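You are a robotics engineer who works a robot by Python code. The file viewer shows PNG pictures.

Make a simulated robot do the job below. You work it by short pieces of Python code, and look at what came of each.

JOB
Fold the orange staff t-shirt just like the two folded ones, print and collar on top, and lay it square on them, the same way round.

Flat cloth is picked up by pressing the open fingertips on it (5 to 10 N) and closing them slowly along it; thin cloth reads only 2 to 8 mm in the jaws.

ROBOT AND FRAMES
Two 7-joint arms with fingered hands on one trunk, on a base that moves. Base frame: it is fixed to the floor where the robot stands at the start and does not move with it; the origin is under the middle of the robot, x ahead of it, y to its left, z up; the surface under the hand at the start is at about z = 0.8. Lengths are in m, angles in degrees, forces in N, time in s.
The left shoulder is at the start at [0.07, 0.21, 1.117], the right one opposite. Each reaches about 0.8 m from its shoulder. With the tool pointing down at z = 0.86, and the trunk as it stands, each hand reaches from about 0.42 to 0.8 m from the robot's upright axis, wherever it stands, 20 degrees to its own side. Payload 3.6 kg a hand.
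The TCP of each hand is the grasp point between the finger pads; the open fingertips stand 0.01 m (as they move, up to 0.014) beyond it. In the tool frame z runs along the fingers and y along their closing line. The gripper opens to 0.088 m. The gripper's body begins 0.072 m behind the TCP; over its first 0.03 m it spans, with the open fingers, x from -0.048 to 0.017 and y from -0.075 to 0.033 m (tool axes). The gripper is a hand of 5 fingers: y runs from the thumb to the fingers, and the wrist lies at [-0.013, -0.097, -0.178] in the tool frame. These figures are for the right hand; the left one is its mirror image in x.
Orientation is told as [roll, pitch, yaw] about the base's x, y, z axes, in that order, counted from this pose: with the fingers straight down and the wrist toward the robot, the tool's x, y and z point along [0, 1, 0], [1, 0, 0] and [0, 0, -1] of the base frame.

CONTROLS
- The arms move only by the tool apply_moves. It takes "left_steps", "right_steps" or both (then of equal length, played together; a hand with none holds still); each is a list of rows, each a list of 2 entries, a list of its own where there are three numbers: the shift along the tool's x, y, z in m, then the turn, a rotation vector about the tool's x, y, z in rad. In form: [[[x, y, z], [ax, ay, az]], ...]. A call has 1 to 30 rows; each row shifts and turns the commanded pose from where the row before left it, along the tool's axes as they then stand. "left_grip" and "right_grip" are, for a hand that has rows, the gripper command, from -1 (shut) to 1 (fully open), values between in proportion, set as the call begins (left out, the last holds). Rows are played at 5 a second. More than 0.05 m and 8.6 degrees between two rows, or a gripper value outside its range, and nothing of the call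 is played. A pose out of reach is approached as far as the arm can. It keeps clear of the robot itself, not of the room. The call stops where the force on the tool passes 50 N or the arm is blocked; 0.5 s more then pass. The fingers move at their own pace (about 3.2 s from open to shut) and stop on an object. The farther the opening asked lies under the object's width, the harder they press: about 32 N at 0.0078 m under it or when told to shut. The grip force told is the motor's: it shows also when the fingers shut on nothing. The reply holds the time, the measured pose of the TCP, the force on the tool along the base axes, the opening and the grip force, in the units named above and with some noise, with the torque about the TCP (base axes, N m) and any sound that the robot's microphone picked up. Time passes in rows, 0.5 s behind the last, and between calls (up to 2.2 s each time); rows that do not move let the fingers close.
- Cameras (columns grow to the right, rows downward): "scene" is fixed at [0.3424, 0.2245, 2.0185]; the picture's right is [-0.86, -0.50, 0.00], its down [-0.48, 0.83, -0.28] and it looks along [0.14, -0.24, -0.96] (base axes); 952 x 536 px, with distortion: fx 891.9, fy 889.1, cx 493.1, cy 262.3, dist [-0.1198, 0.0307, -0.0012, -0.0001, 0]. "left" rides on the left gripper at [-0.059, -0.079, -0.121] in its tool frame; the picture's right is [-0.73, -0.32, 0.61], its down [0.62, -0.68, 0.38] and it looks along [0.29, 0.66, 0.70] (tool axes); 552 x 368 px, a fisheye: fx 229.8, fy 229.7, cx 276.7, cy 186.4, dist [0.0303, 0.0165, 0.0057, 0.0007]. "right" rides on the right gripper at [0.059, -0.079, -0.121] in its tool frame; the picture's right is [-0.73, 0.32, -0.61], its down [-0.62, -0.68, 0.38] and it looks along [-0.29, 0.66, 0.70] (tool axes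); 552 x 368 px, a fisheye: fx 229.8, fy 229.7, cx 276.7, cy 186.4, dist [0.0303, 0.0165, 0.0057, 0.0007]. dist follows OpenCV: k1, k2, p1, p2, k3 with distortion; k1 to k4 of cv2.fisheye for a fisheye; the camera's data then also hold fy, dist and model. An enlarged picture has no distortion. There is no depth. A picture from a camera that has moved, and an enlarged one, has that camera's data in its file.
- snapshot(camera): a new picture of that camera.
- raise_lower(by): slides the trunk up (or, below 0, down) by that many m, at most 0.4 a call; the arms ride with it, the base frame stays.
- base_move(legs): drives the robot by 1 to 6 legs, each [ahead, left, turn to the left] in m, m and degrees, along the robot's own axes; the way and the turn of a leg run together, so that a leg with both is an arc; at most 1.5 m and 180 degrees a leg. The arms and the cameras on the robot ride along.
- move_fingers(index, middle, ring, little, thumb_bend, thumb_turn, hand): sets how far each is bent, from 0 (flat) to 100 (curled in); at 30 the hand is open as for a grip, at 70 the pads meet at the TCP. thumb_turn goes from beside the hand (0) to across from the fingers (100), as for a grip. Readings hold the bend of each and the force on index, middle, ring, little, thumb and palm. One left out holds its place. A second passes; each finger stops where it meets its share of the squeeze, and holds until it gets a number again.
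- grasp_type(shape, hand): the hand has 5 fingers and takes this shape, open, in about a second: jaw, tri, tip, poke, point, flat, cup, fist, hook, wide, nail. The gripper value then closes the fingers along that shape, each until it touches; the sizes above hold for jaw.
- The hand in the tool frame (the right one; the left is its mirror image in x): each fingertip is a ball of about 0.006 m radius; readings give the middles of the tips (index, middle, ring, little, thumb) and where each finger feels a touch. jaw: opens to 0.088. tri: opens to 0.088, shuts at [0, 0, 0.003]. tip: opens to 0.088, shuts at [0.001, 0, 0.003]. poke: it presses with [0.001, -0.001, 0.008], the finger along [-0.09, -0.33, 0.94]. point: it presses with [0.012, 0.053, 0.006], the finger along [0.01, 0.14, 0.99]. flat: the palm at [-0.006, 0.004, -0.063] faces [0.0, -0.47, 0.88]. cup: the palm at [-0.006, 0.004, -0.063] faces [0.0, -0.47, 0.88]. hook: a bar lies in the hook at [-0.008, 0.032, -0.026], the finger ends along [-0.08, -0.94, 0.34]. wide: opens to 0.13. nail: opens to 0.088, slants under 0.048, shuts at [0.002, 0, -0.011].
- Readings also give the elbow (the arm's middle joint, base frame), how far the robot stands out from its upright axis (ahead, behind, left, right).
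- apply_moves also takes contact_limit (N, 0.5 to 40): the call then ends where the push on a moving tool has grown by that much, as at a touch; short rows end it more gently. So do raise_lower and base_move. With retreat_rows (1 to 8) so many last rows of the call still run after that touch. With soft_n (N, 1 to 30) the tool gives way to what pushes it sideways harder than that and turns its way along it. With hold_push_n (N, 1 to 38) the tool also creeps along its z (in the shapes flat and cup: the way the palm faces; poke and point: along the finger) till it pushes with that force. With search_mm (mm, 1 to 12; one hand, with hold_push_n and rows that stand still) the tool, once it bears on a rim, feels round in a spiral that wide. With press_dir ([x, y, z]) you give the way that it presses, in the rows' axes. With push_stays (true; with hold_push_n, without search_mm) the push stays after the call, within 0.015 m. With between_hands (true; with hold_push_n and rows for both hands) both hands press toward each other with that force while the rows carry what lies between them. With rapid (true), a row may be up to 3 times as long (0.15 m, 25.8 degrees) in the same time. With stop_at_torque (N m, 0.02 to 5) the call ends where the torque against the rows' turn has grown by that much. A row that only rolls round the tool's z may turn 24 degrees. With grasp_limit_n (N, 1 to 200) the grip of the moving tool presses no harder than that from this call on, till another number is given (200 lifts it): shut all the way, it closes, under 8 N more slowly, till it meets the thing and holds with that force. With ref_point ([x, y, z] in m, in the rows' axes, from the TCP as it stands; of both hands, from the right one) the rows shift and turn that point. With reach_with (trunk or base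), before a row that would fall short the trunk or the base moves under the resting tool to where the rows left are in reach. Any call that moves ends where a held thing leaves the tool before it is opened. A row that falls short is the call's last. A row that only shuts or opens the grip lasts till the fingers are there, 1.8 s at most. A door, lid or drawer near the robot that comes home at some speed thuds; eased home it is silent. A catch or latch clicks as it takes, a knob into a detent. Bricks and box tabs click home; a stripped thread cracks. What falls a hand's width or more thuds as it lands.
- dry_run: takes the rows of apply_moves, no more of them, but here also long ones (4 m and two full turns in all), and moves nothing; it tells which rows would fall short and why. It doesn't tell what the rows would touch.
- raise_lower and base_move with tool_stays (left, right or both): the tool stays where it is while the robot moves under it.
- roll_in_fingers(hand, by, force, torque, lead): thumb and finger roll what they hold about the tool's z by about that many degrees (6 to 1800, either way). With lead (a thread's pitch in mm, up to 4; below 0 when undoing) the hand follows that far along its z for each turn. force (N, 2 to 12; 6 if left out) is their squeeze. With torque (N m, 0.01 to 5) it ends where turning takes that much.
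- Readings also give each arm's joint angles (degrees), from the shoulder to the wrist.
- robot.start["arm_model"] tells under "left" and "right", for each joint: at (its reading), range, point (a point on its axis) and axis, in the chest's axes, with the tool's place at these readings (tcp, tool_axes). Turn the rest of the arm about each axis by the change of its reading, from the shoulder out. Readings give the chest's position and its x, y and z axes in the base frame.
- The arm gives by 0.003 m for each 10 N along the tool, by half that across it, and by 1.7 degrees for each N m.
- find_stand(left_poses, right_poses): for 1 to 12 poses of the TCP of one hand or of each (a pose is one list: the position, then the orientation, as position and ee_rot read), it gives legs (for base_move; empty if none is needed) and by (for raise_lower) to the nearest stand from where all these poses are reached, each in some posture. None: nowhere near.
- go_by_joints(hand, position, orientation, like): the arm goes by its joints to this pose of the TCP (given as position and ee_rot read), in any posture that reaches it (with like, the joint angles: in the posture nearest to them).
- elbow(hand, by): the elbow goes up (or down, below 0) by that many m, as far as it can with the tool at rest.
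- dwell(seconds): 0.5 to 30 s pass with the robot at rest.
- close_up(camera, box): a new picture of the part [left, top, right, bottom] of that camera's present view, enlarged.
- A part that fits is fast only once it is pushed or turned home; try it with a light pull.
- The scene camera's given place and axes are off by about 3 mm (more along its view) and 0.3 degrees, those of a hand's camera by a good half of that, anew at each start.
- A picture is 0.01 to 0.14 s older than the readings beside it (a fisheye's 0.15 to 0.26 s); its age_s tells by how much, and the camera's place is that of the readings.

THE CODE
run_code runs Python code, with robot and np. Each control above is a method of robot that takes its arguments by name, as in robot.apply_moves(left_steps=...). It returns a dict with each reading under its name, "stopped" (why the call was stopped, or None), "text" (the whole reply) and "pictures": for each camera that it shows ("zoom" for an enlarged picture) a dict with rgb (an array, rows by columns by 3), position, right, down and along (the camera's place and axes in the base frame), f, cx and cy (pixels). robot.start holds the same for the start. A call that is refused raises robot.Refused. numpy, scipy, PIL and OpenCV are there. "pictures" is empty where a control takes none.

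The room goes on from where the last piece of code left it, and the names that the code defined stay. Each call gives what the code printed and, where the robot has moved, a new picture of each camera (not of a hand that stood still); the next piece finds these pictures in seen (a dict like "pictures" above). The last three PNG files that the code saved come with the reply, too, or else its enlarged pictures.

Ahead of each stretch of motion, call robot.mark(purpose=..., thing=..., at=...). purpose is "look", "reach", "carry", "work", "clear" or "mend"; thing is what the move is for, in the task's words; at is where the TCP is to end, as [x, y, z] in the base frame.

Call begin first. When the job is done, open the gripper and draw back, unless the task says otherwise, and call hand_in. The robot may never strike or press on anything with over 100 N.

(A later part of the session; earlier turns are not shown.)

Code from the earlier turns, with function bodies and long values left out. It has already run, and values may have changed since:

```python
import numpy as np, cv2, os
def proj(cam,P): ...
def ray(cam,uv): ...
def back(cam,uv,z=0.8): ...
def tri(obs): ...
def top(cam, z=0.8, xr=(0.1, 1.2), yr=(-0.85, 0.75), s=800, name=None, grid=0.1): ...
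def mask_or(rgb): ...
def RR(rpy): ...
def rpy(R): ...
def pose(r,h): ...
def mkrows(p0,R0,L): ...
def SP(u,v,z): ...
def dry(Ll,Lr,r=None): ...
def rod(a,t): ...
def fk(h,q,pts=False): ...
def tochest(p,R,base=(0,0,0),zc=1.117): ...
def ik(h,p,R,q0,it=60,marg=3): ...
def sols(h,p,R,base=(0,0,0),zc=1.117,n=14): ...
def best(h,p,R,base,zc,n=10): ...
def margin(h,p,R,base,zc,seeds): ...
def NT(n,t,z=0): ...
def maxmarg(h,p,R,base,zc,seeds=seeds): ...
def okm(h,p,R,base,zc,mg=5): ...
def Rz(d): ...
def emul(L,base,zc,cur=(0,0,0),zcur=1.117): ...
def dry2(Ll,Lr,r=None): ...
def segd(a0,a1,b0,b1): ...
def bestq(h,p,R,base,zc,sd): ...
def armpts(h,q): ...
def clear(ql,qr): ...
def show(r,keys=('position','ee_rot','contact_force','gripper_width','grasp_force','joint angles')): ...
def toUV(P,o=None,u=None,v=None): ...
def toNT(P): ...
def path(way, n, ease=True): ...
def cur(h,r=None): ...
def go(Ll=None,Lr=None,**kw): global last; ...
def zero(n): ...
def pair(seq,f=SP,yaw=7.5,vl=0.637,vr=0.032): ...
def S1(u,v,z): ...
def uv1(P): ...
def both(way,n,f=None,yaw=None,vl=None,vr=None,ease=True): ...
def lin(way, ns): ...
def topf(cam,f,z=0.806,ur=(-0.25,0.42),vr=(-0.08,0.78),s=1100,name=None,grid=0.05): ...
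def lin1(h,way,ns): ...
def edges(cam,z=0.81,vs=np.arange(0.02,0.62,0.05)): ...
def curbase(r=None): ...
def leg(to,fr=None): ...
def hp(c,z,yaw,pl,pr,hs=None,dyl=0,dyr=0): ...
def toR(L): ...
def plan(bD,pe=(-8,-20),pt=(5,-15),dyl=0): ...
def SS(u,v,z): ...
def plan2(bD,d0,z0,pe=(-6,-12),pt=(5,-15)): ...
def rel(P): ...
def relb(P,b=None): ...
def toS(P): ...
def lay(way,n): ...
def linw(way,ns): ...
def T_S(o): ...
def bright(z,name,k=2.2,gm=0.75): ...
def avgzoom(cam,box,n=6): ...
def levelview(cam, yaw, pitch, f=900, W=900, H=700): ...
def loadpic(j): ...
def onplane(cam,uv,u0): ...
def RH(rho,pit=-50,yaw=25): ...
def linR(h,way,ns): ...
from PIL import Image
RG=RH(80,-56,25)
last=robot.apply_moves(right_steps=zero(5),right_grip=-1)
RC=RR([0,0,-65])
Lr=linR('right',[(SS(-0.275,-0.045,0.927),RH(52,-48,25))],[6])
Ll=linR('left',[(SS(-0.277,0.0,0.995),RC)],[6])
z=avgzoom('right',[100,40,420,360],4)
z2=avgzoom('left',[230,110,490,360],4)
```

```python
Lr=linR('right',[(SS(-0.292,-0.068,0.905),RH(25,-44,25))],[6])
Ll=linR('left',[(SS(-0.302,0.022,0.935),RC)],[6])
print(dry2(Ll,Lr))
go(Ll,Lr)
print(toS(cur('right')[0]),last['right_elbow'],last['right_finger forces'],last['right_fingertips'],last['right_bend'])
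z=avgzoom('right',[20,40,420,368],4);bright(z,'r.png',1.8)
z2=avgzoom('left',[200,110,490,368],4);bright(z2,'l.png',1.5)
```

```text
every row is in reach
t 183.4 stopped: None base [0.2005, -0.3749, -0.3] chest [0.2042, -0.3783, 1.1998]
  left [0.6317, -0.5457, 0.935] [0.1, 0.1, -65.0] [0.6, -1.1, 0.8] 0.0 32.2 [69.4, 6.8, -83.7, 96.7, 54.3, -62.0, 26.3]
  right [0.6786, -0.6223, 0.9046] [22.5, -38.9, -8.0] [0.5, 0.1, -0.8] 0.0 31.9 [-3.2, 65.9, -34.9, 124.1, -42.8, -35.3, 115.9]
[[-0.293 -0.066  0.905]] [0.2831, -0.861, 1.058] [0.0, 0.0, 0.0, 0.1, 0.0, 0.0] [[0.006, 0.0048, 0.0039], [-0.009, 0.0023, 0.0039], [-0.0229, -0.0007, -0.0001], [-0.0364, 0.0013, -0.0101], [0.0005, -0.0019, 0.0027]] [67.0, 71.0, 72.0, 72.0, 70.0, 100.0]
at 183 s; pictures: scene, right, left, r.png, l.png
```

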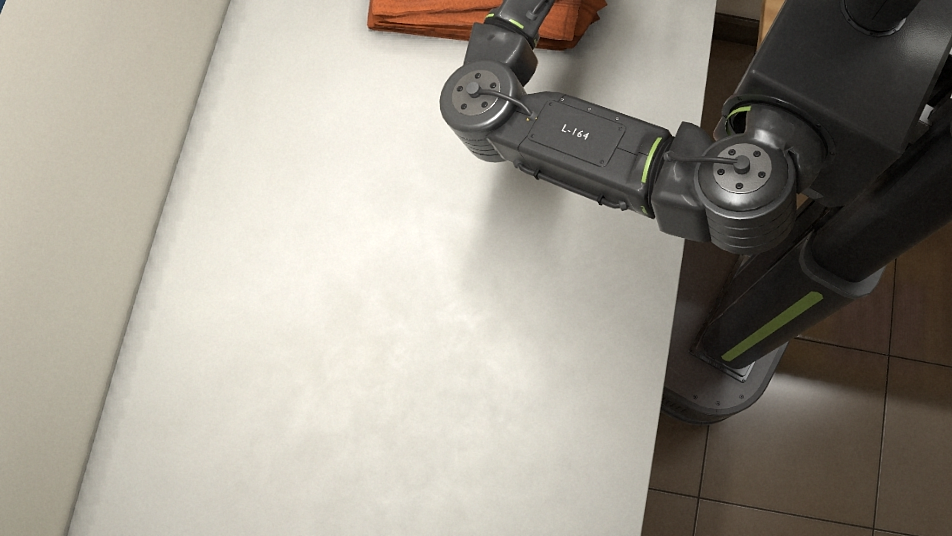

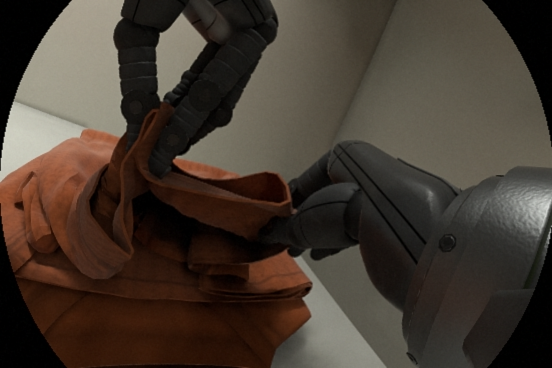

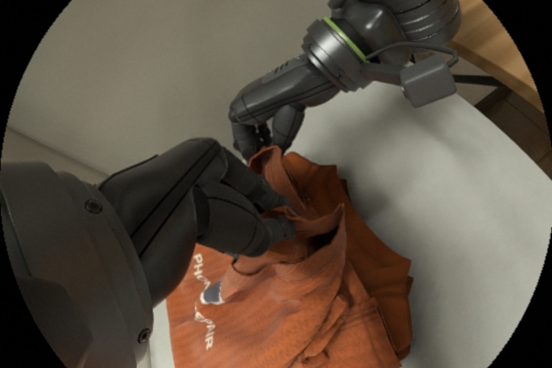

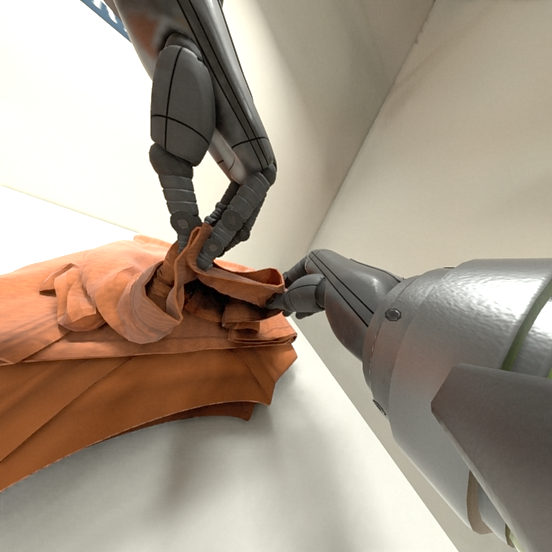

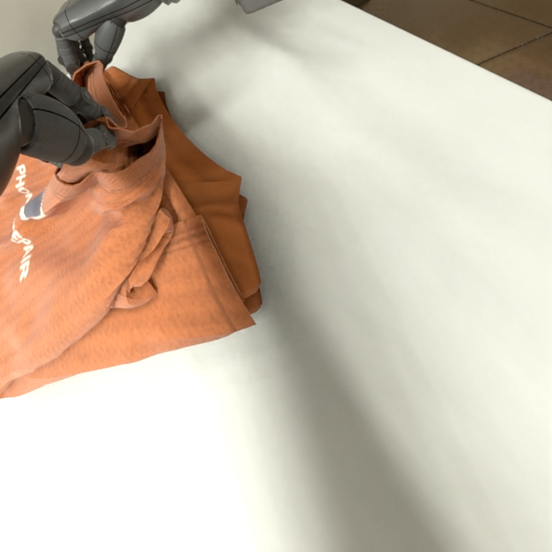

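```python
cL=seen['left'];cR=seen['right']
zl=avgzoom('left',[150,130,430,368],6)
zr=avgzoom('right',[0,80,330,368],6)
bright(zl,'l.png',1.5);bright(zr,'r.png',1.8)
print(zl['rgb'].shape,zr['rgb'].shape)
c=dict(zl);c['rgb']=(np.clip(zl['rgb']/255*1.5,0,1)**0.75*255).astype(np.uint8)
topf(c,SS,0.86,(-0.40,0.05),(-0.2,0.2),1800,'t.png')
```

```text
(552, 552, 3) (552, 552, 3)
at 183 s; pictures: l.png, r.png, t.png
```

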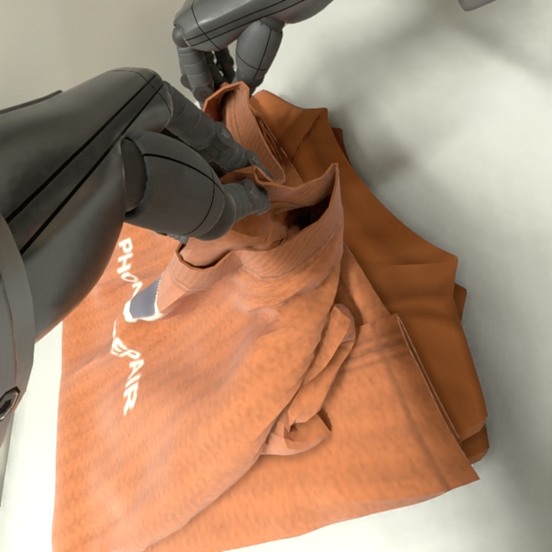

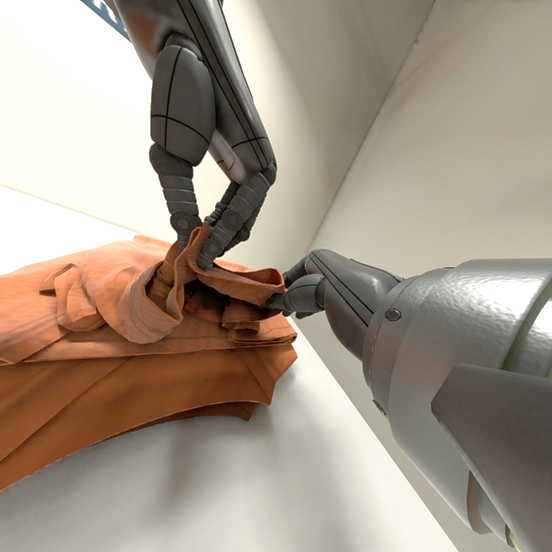

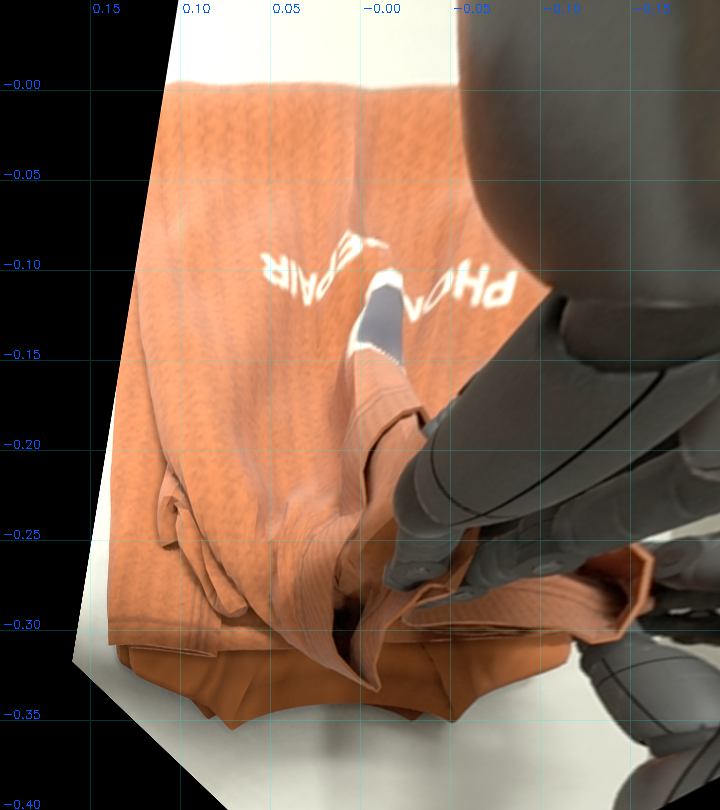

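```python
Lr=linR('right',[(SS(-0.305,-0.078,0.880),RH(10,-42,25))],[6])
Ll=linR('left',[(SS(-0.320,0.010,0.878),RC)],[6])
print(dry2(Ll,Lr))
go(Ll,Lr)
print(toS(cur('right')[0]),toS(cur('left')[0]),last['right_elbow'],last['right_finger forces'])
zl=avgzoom('left',[130,110,430,368],6)
zr=avgzoom('right',[0,60,330,368],6)
bright(zl,'l.png',1.5);bright(zr,'r.png',1.8)
c=dict(zl);c['rgb']=(np.clip(zl['rgb']/255*1.5,0,1)**0.75*255).astype(np.uint8)
topf(c,SS,0.86,(-0.40,0.05),(-0.2,0.2),1800,'t.png')
```

```text
every row is in reach
t 185.2 stopped: None base [0.2005, -0.3749, -0.3] chest [0.2041, -0.3784, 1.1988]
  left [0.6215, -0.5636, 0.8781] [0.0, -0.3, -65.0] [0.2, -1.3, 1.9] 0.0 32.1 [64.2, 3.8, -88.2, 91.5, 47.9, -56.5, 27.5]
  right [0.6721, -0.6363, 0.8801] [8.7, -41.4, 11.7] [0.9, 0.0, -0.2] 0.0 32.3 [-8.0, 67.3, -30.7, 117.8, -61.0, -21.8, 122.6]
[[-0.304 -0.076  0.88 ]] [[-0.32   0.011  0.878]] [0.274, -0.865, 1.065] [0.1, 0.0, 0.0, 0.0, 0.0, 0.0]
at 185 s; pictures: scene, right, left, l.png, r.png, t.png
```

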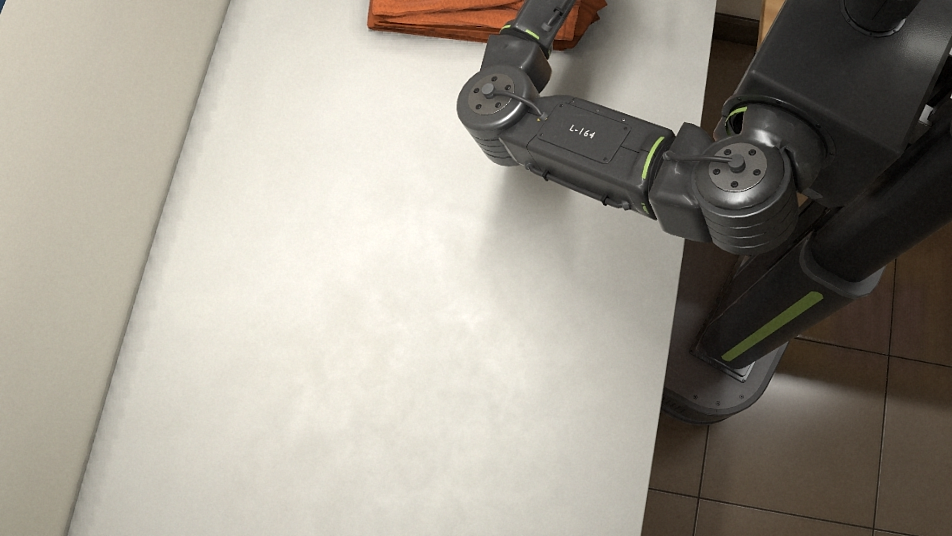

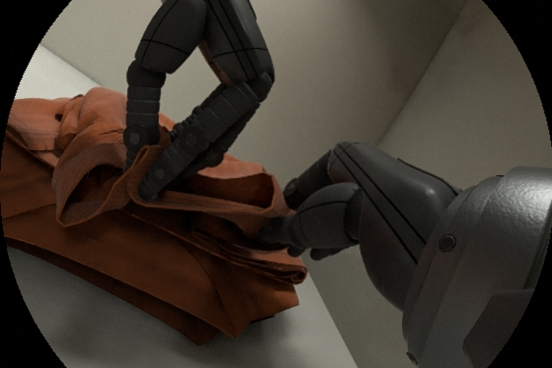

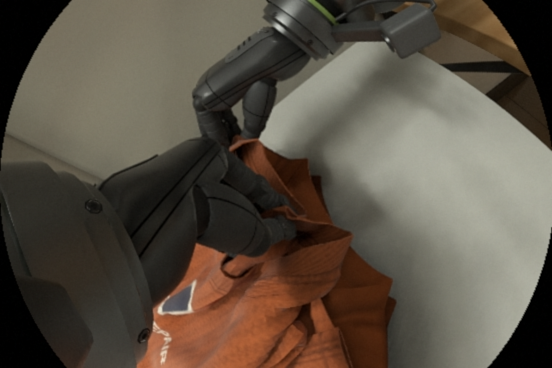

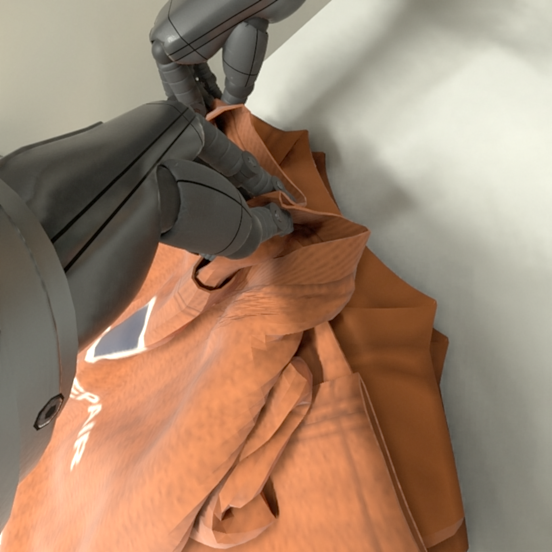

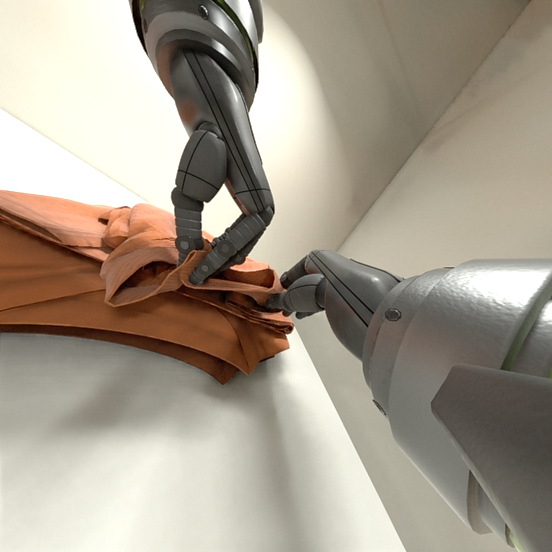

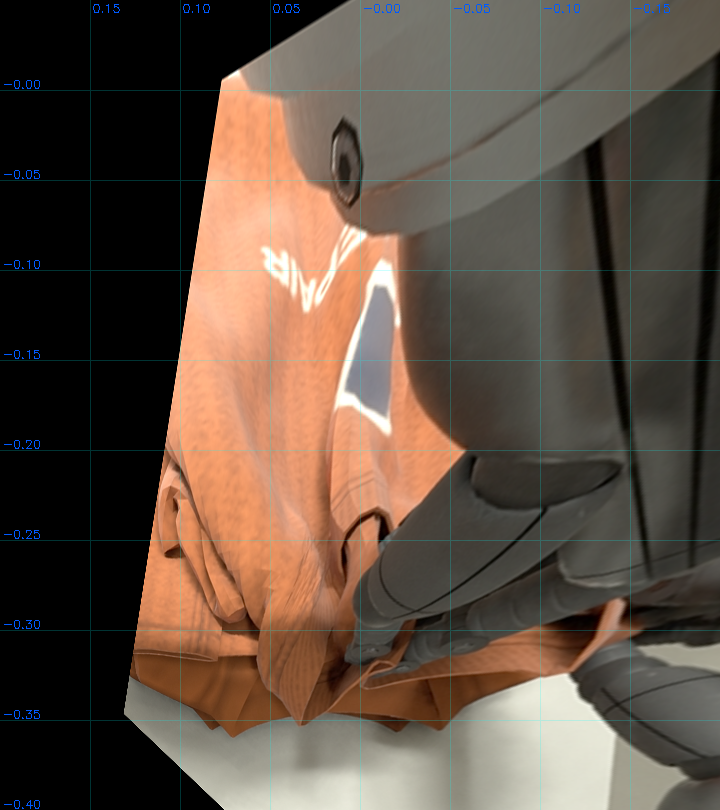

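```python
zl=avgzoom('left',[210,120,370,280],6)
zr=avgzoom('right',[130,120,330,300],6)
bright(zl,'l.png',1.5);bright(zr,'r.png',1.8)
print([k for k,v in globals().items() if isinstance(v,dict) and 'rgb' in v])
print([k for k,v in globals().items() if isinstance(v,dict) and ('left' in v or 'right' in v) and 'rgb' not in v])
import os;print(sorted(os.listdir('.')))
```

```text
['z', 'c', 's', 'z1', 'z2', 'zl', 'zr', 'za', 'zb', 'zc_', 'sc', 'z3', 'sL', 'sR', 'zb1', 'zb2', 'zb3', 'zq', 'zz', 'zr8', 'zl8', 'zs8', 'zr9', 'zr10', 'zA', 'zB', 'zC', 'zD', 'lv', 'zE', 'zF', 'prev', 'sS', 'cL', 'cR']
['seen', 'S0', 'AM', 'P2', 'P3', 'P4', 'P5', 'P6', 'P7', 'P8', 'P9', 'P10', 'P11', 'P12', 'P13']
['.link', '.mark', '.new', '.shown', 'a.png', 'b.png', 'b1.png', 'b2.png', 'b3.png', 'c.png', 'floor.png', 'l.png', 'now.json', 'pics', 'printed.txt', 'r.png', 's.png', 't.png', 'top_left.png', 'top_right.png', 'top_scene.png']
at 185 s; pictures: l.png, r.png
```

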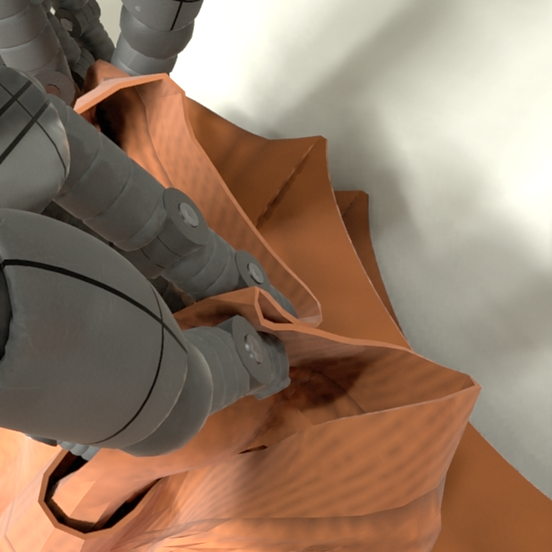

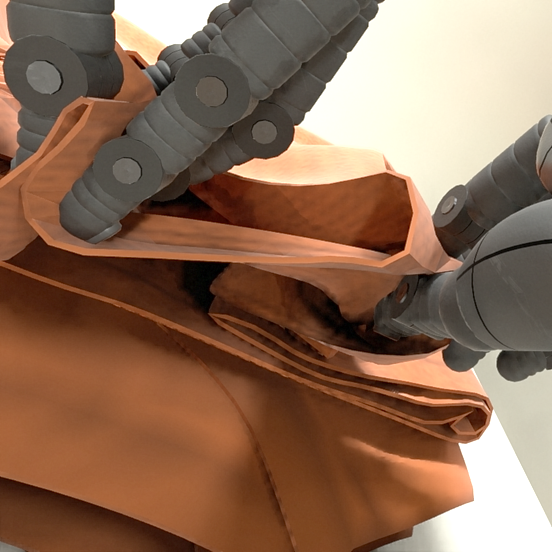

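```python
for uvl in [(168,75),(120,80),(182,95)]:
    for uvr in [(412,255),(412,180),(382,266),(388,172)]:
        p,e=tri([(zl,uvl),(zr,uvr)]);print(uvl,uvr,toS(p),e)
p,e=tri([(seen['left'],(352,234)),(seen['right'],(62,226))]);print('left tip',toS(p),e)
for n in ['P11','P12','P13']:
    P=globals()[n];print(n,list(P.keys()),[toS(P[k]['position']) for k in P])
print(len(os.listdir('pics')),sorted(os.listdir('pics'))[-10:])
ims=[]
for n,k in [('P12','left'),('P12','right'),('P13','left'),('P13','right')]:
    P=globals()[n]
    if k in P:
        c=dict(P[k]);c['rgb']=(np.clip(c['rgb']/255*1.5,0,1)**0.75*255).astype(np.uint8)
        ims.append(topf(c,SS,0.855,(-0.40,0.05),(-0.22,0.2),1100))
Image.fromarray(np.hstack(ims)).save('t.png')
```

```text
(168, 75) (412, 255) [[-0.34  -0.052  0.903]] [array([-2.2, -2.8]), array([-3.9,  1.4])]
(168, 75) (412, 180) [[-0.345 -0.039  0.914]] [array([ -8.5, -12.4]), array([-16.2,   5.1])]
(168, 75) (382, 266) [[-0.34 -0.05  0.9 ]] [array([6.8, 7.7]), array([11. , -4.6])]
(168, 75) (388, 172) [[-0.345 -0.035  0.914]] [array([-3.8, -5. ]), array([-6.7,  2.3])]
(120, 80) (412, 255) [[-0.329 -0.059  0.902]] [array([6. , 7.3]), array([ 9.2, -3.8])]
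(120, 80) (412, 180) [[-0.335 -0.045  0.915]] [array([-1.7, -2.3]), array([-2.8,  1. ])]
(120, 80) (382, 266) [[-0.33  -0.056  0.9  ]] [array([17. , 17.5]), array([ 23.6, -11.3])]
(120, 80) (388, 172) [[-0.335 -0.04   0.915]] [array([4.1, 5.2]), array([ 6.4, -2.5])]
(182, 95) (412, 255) [[-0.34 -0.05  0.9 ]] [array([ -9.2, -12.8]), array([-17.3,   5.3])]
(182, 95) (412, 180) [[-0.344 -0.037  0.912]] [array([-14.8, -22.8]), array([-29.9,   8.2])]
(182, 95) (382, 266) [[-0.339 -0.048  0.897]] [array([-1.2, -1.4]), array([-2. ,  0.7])]
(182, 95) (388, 172) [[-0.345 -0.034  0.912]] [array([-10.7, -14.9]), array([-20.1,   6. ])]
left tip [[-0.351  0.029  0.849]] [array([-0.9, -0.3]), array([-1.4,  0.4])]
P11 ['left', 'right'] [array([[-0.361,  0.075,  1.058]]), array([[-0.536, -0.032,  0.993]])]
P12 ['left', 'right'] [array([[-0.32 ,  0.071,  1.15 ]]), array([[-0.536, -0.032,  0.993]])]
P13 ['right', 'left'] [array([[-0.342, -0.112,  0.982]]), array([[-0.32 ,  0.071,  1.15 ]])]
684 ['341_zoom.json', '341_zoom.png', '342_zoom.json', '342_zoom.png', '343_zoom.json', '343_zoom.png', '344_zoom.json', '344_zoom.png', '345_zoom.json', '345_zoom.png']
at 185 s; pictures: t.png
```

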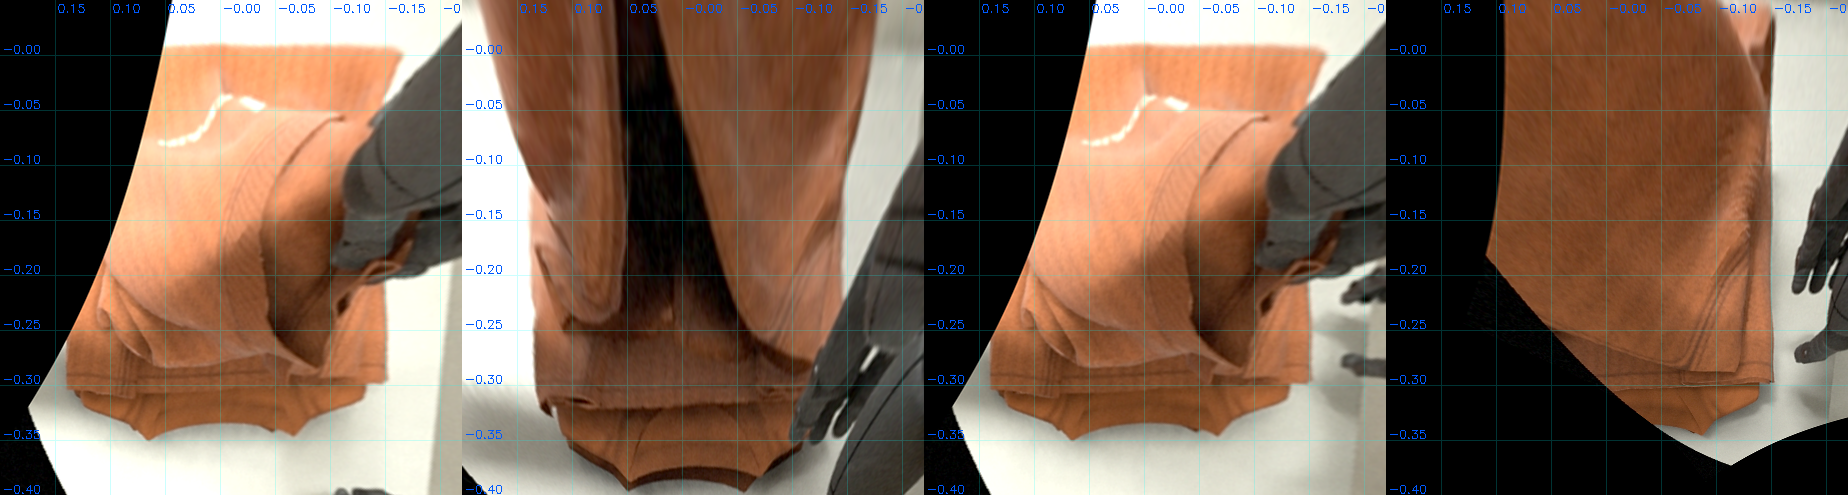

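```python
robot.mark(purpose="mend",thing="orange staff t-shirt (spread the collar flat)",at=[float(x) for x in SS(-0.32,0.022,0.854)])
Lr=linR('right',[(SS(-0.311,-0.072,0.872),RH(2,-40,25))],[5])
Ll=linR('left',[(SS(-0.320,0.014,0.854),RC)],[5])
print(dry2(Ll,Lr))
go(Ll,Lr,contact_limit=5)
print(toS(cur('right')[0]),toS(cur('left')[0]),last['left_finger forces'],last['right_finger forces'])
zl=avgzoom('left',[130,110,430,368],4)
zr=avgzoom('right',[30,100,330,368],4)
bright(zl,'l.png',1.5);bright(zr,'r.png',1.8)
```

```text
every row is in reach
t 186.9 stopped: None base [0.2005, -0.3749, -0.3] chest [0.204, -0.3783, 1.1988]
  left [0.6188, -0.5596, 0.855] [0.0, 0.1, -65.1] [-0.5, -2.4, 3.2] 0.0 31.7 [62.0, 4.1, -89.5, 90.2, 46.1, -54.7, 26.9]
  right [0.6636, -0.634, 0.8716] [1.4, -39.9, 22.4] [0.8, 0.8, -0.5] 0.0 32.1 [-8.8, 68.3, -30.0, 116.9, -67.0, -16.4, 122.9]
[[-0.311 -0.07   0.872]] [[-0.32   0.016  0.855]] [0.0, 0.1, 0.1, 0.0, 0.0, 0.0] [0.0, 0.1, 0.0, 0.1, 0.0, 0.0]
at 187 s; pictures: scene, right, left, l.png, r.png
```

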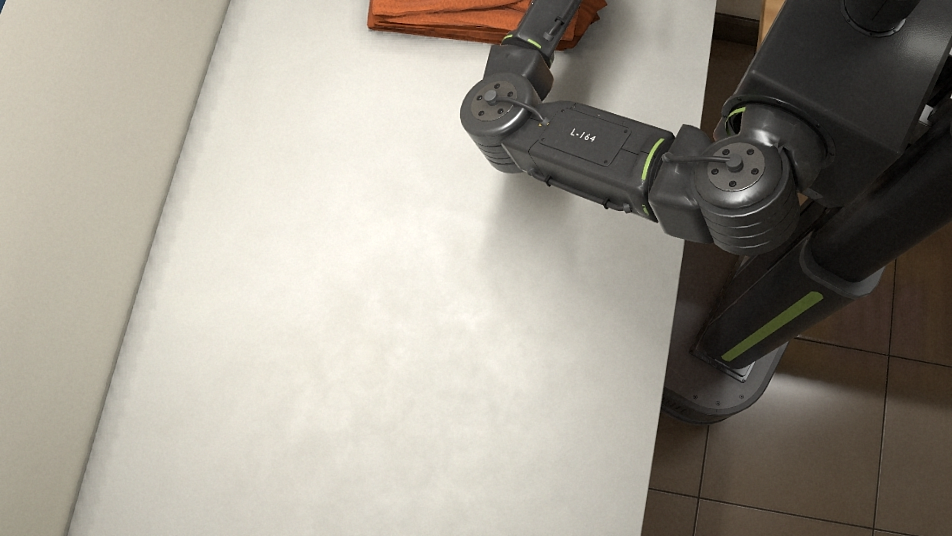

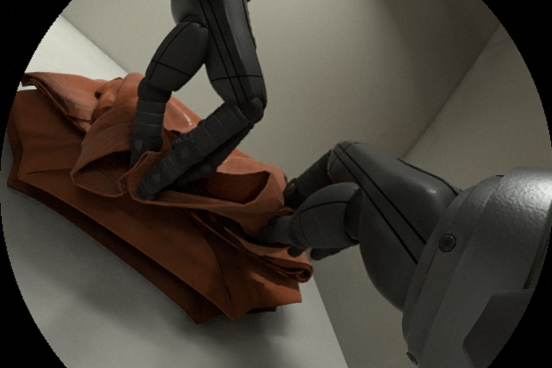

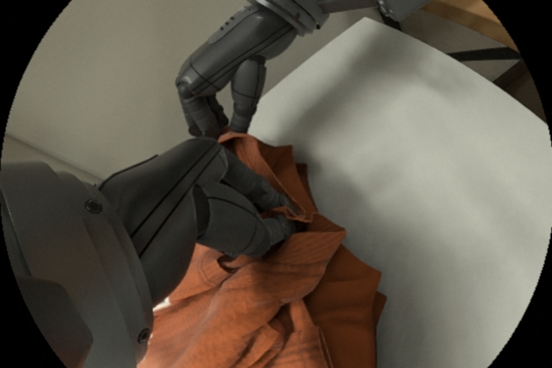

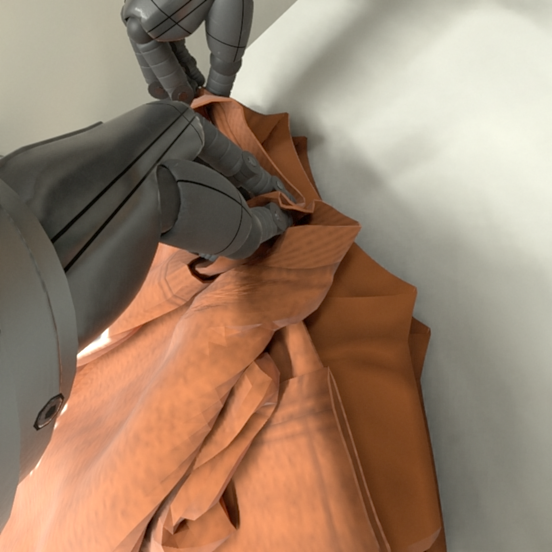

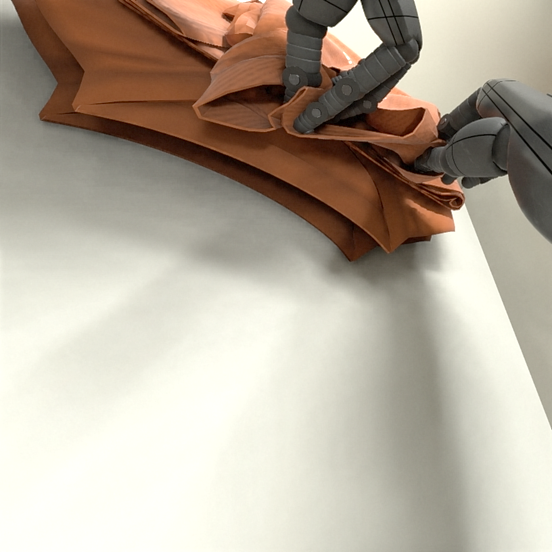

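```python
Lr=linR('right',[(SS(-0.311,-0.072,0.872),RH(0,-40,25)),(SS(-0.314,-0.100,0.870),RH(0,-40,25))],[2,7])
Ll=linR('left',[(SS(-0.320,0.016,0.854),RC),(SS(-0.320,0.022,0.853),RC)],[2,7])
go(Ll,Lr,left_grip=0.048/0.044-1)
print(toS(cur('right')[0]),toS(cur('left')[0]),last['left_finger forces'],last['right_finger forces'])
zl=avgzoom('left',[150,100,410,360],4)
zr=avgzoom('right',[30,20,330,320],4)
bright(zl,'l.png',1.5);bright(zr,'r.png',1.8)
c=dict(zl);c['rgb']=(np.clip(zl['rgb']/255*1.5,0,1)**0.75*255).astype(np.uint8)
topf(c,SS,0.86,(-0.40,0.05),(-0.2,0.2),1800,'t.png')
```

```text
t 189.4 stopped: None base [0.2005, -0.3749, -0.3] chest [0.204, -0.3783, 1.199]
  left [0.6151, -0.5512, 0.8524] [0.0, 0.2, -65.0] [-0.2, 0.7, 1.2] 0.0479 0.0 [61.5, 5.7, -89.7, 92.2, 45.4, -54.9, 27.5]
  right [0.6724, -0.6608, 0.8707] [0.2, -40.0, 25.0] [1.4, -1.2, 0.2] 0.0 32.2 [-11.6, 68.3, -24.0, 112.0, -92.9, -11.0, 148.8]
[[-0.314 -0.098  0.871]] [[-0.32   0.025  0.852]] [0.0, 0.1, 0.1, 0.0, 0.1, 0.0] [0.1, 0.1, 0.0, 0.1, 0.0, 0.0]
at 190 s; pictures: scene, right, left, l.png, r.png, t.png
```

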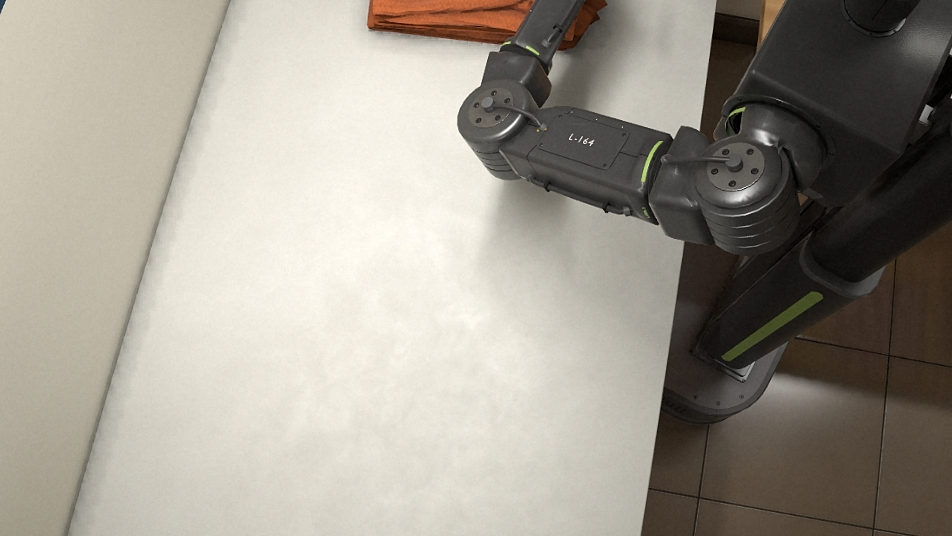

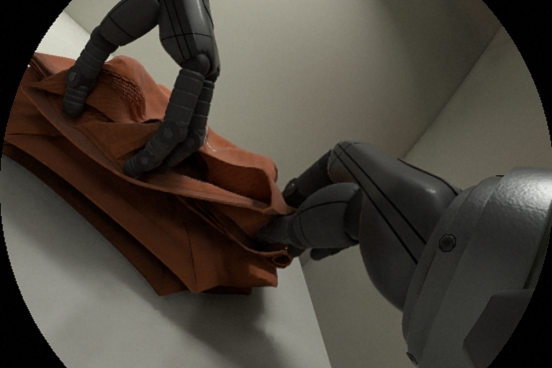

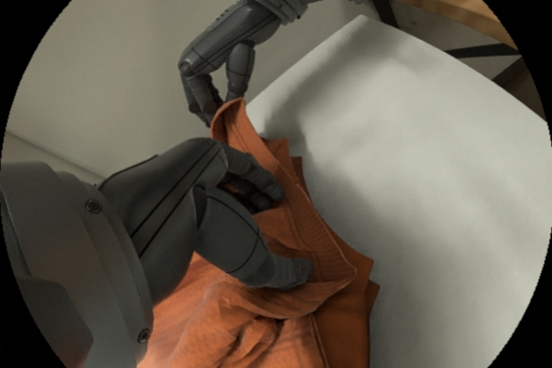

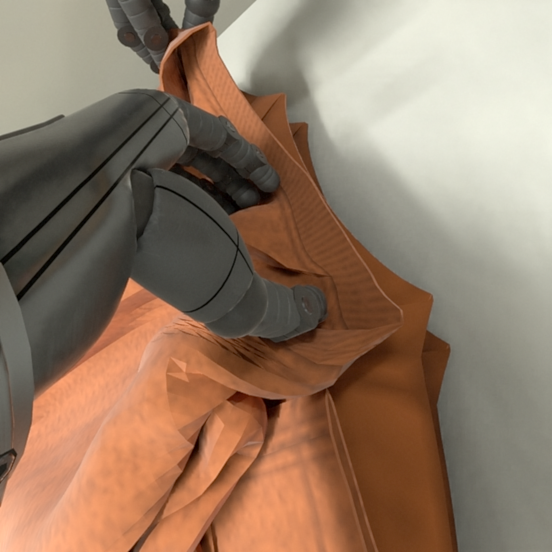

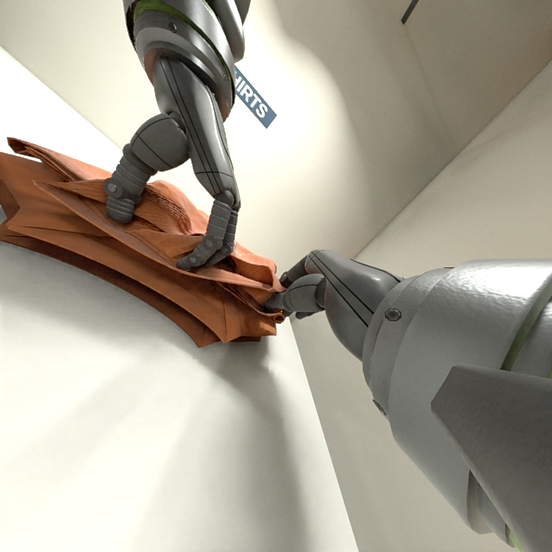

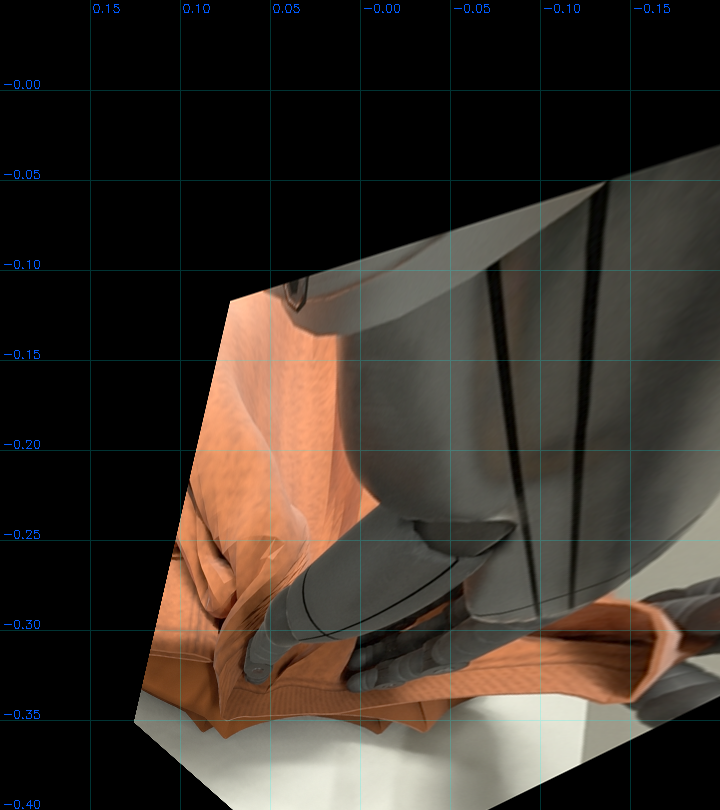

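```python
robot.mark(purpose="mend",thing="orange staff t-shirt (left shoulder)",at=[float(x) for x in SS(-0.335,0.085,0.935)])
Ll=linR('left',[(SS(-0.322,0.020,0.875),RC),(SS(-0.326,0.03,0.905),RC),(SS(-0.335,0.085,0.935),RC)],[2,2,3])
go(Ll,None)
print(toS(cur('right')[0]),toS(cur('left')[0]))
zl=avgzoom('left',[150,80,430,368],6)
zr=avgzoom('right',[10,40,310,340],6)
bright(zl,'l.png',1.5);bright(zr,'r.png',1.8)
c=dict(zl);c['rgb']=(np.clip(zl['rgb']/255*1.5,0,1)**0.75*255).astype(np.uint8)
topf(c,SS,0.86,(-0.40,0.05),(-0.2,0.2),1800,'t.png')
```

```text
t 191.4 stopped: None base [0.2005, -0.3749, -0.3] chest [0.2038, -0.3778, 1.1991]
  left [0.5752, -0.5016, 0.9342] [0.1, -0.4, -65.0] [-1.4, 0.1, 0.1] 0.0479 0.0 [67.1, 15.5, -85.2, 114.9, 48.2, -66.4, 35.6]
  right [0.6727, -0.6605, 0.8709] [0.3, -40.0, 25.1] [1.4, -1.4, 0.2] 0.0 32.0 [-11.5, 68.3, -24.2, 111.9, -93.3, -10.9, 149.3]
[[-0.314 -0.098  0.871]] [[-0.335  0.087  0.934]]
at 191 s; pictures: scene, left, l.png, r.png, t.png
```

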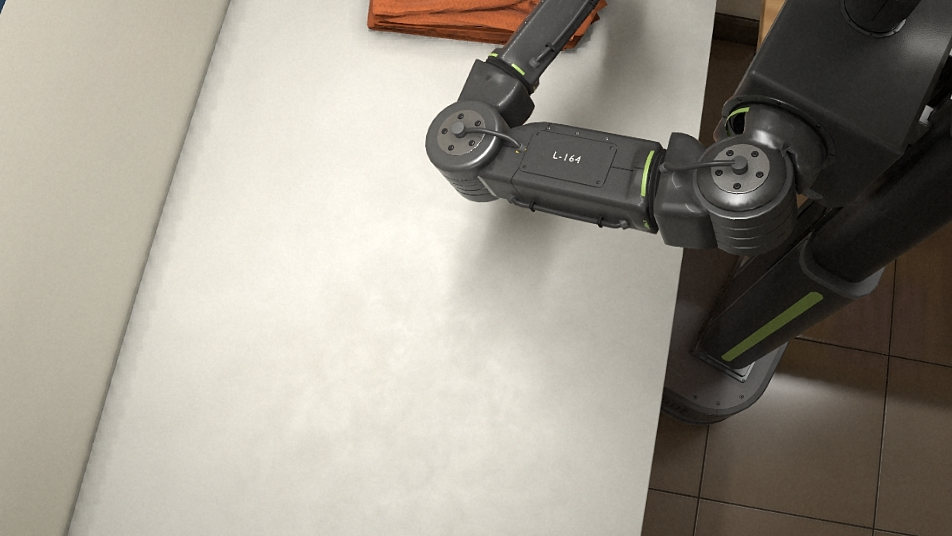

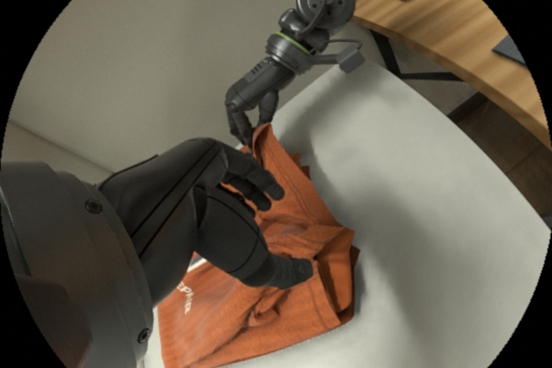

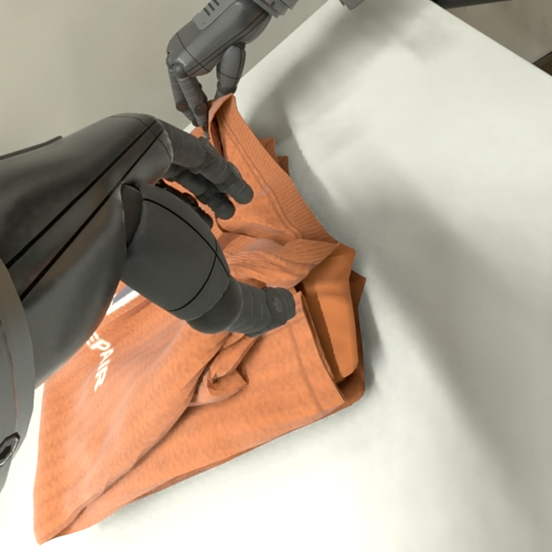

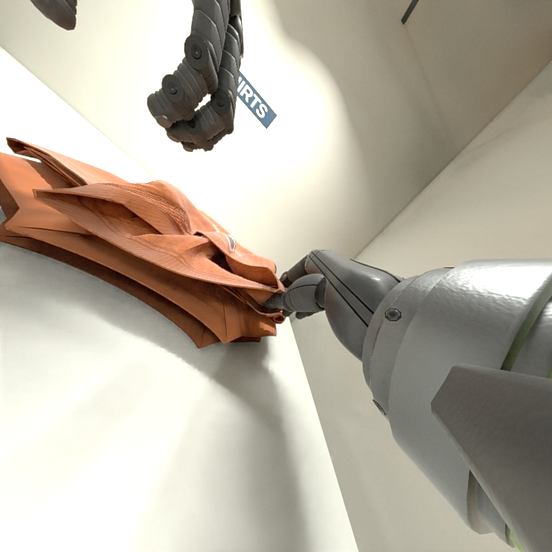

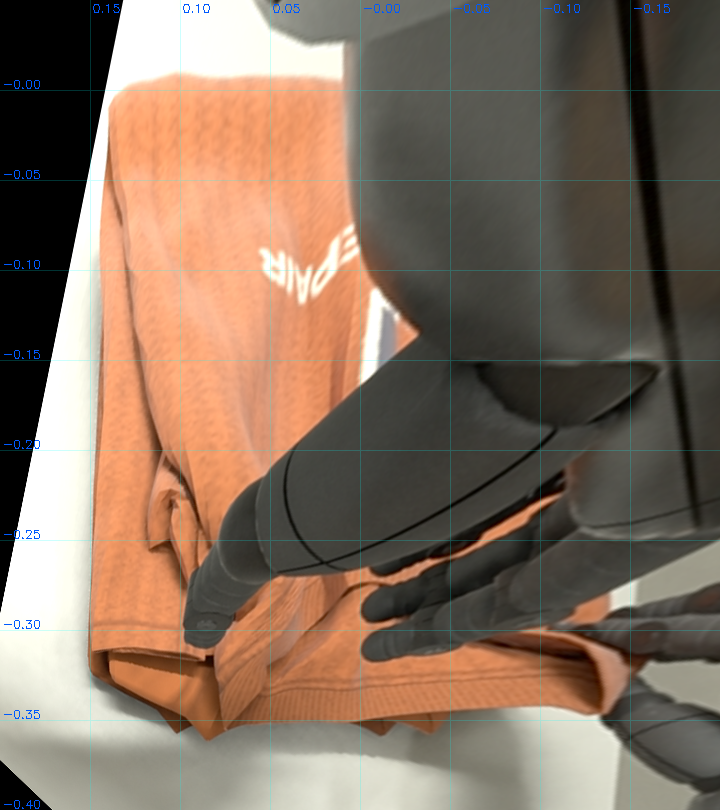

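```python
zl=avgzoom('left',[215,205,375,365],8)
zr=avgzoom('right',[0,50,190,240],8)
zs=avgzoom('scene',[440,0,620,100],6)
bright(zl,'l.png',1.5);bright(zr,'r.png',1.8);bright(zs,'s.png',1.5)
lv=levelview(zr,70,-25,f=900,W=900,H=600);bright(lv,'t.png',1.8)
```

```text
at 191 s; pictures: r.png, s.png, t.png
```

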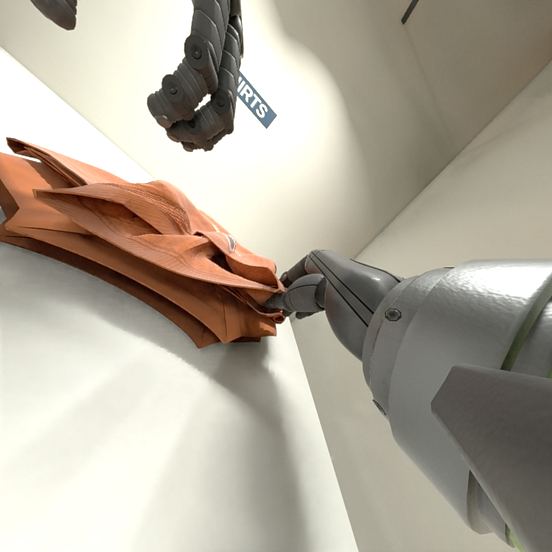

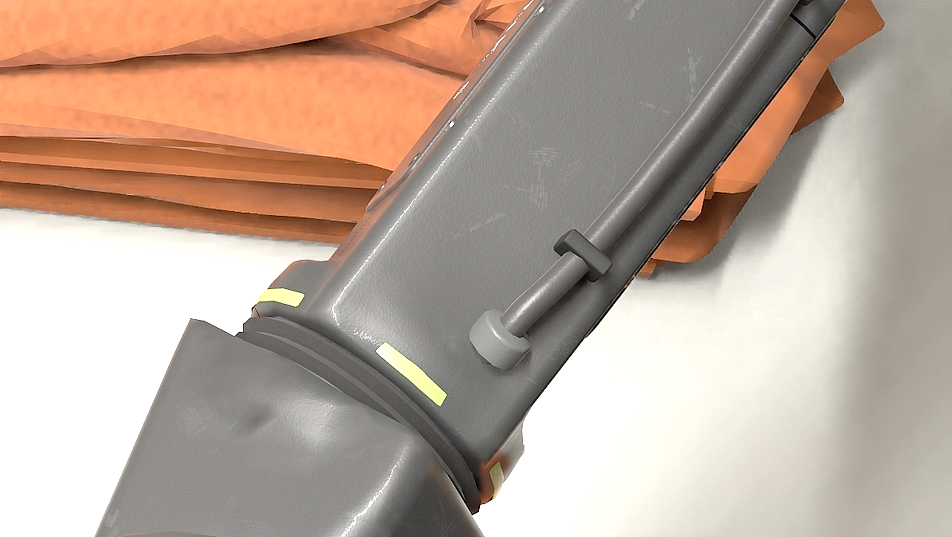

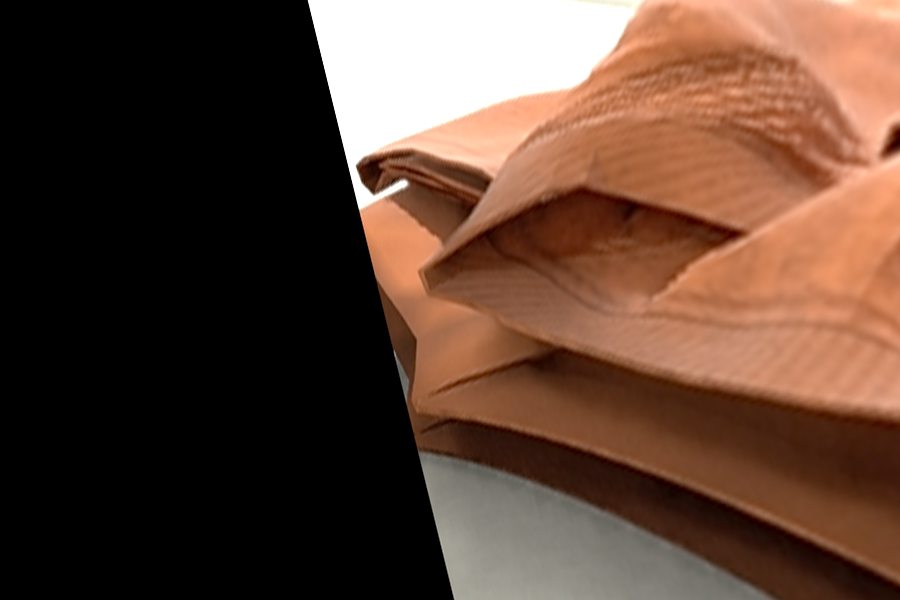

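View l.png

```text
The path l.png is not an absolute path, it should start with `/`. Maybe you meant /l.png?
```

```python
print(os.getcwd())
bright(zl,'l.png',1.5)
zr2=avgzoom('right',[10,55,150,195],8);bright(zr2,'r.png',1.8)
print(zr2['f'],zr['f'],zl['f'])
```

```text
/workdir/runs/start0
250.3 128.7 591.3
at 191 s; pictures: l.png, r.png
```

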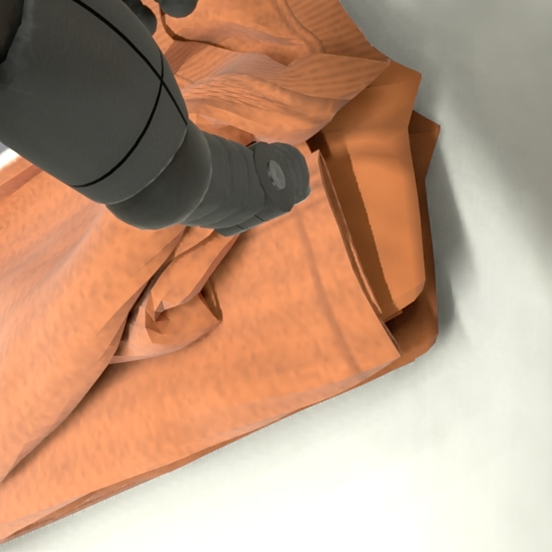

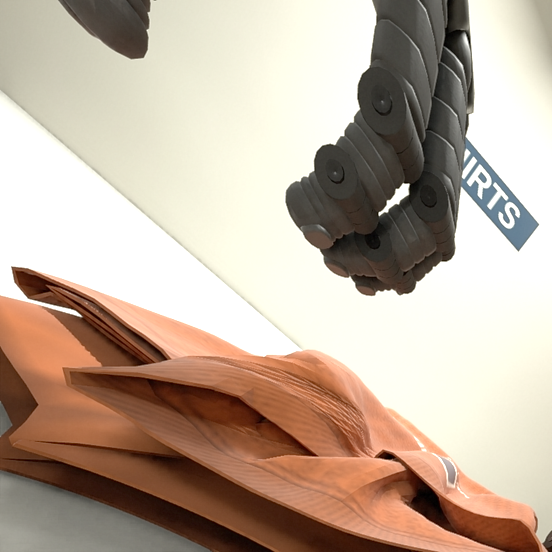

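```python
for n,a_,b_ in [('tip',(391,62),(64,369)),('hem corner',(398,354),(13,268)),('stack tip',(422,73),(10,440)),('band bend',(290,70),(238,396)),('hem inner',(320,152),(165,362))]:
    p,e=tri([(zl,a_),(zr2,b_)]);print(n,toS(p),e)
for uv in [(305,142),(255,135),(190,228),(130,320),(105,362),(220,320),(5,480),(237,237)]:
    print(uv,[toS(back(zl,uv,z))[0] for z in (0.855,0.865,0.875)])
# top of bulge
print([toS(onplane(zr2,(312,350),u0))[0] for u0 in (-0.3,-0.28,-0.26,-0.24)])
```

```text
tip [[-0.352  0.071  0.848]] [array([-5.8, -0.3]), array([-15. ,  -2.7])]
hem corner [[-0.302  0.148  0.841]] [array([-5.3, -1. ]), array([-9.3, -2.9])]
stack tip [[-0.354  0.07   0.822]] [array([-5.4, -0. ]), array([-16.2,  -1.1])]
band bend [[-0.321  0.057  0.861]] [array([-2.1, -0.5]), array([-3. , -0.3])]
hem inner [[-0.314  0.086  0.852]] [array([-1.2, -0.2]), array([-1.8, -0.3])]
(305, 142) [array([-0.312,  0.081,  0.855]), array([-0.316,  0.086,  0.865]), array([-0.32 ,  0.09 ,  0.875])]
(255, 135) [array([-0.294,  0.068,  0.855]), array([-0.299,  0.073,  0.865]), array([-0.304,  0.078,  0.875])]
(190, 228) [array([-0.251,  0.084,  0.855]), array([-0.258,  0.088,  0.865]), array([-0.265,  0.092,  0.875])]
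(130, 320) [array([-0.211,  0.101,  0.855]), array([-0.22 ,  0.104,  0.865]), array([-0.229,  0.107,  0.875])]
(105, 362) [array([-0.193,  0.109,  0.855]), array([-0.203,  0.112,  0.865]), array([-0.213,  0.115,  0.875])]
(220, 320) [array([-0.252,  0.118,  0.855]), array([-0.259,  0.12 ,  0.865]), array([-0.266,  0.123,  0.875])]
(5, 480) [array([-0.127,  0.127,  0.855]), array([-0.14 ,  0.129,  0.865]), array([-0.154,  0.131,  0.875])]
(237, 237) [array([-0.27 ,  0.097,  0.855]), array([-0.276,  0.1  ,  0.865]), array([-0.283,  0.104,  0.875])]
[array([-0.3  ,  0.058,  0.894]), array([-0.28 ,  0.071,  0.891]), array([-0.26 ,  0.084,  0.889]), array([-0.24 ,  0.097,  0.886])]
at 191 s; pictures: none, as the robot has not moved
```

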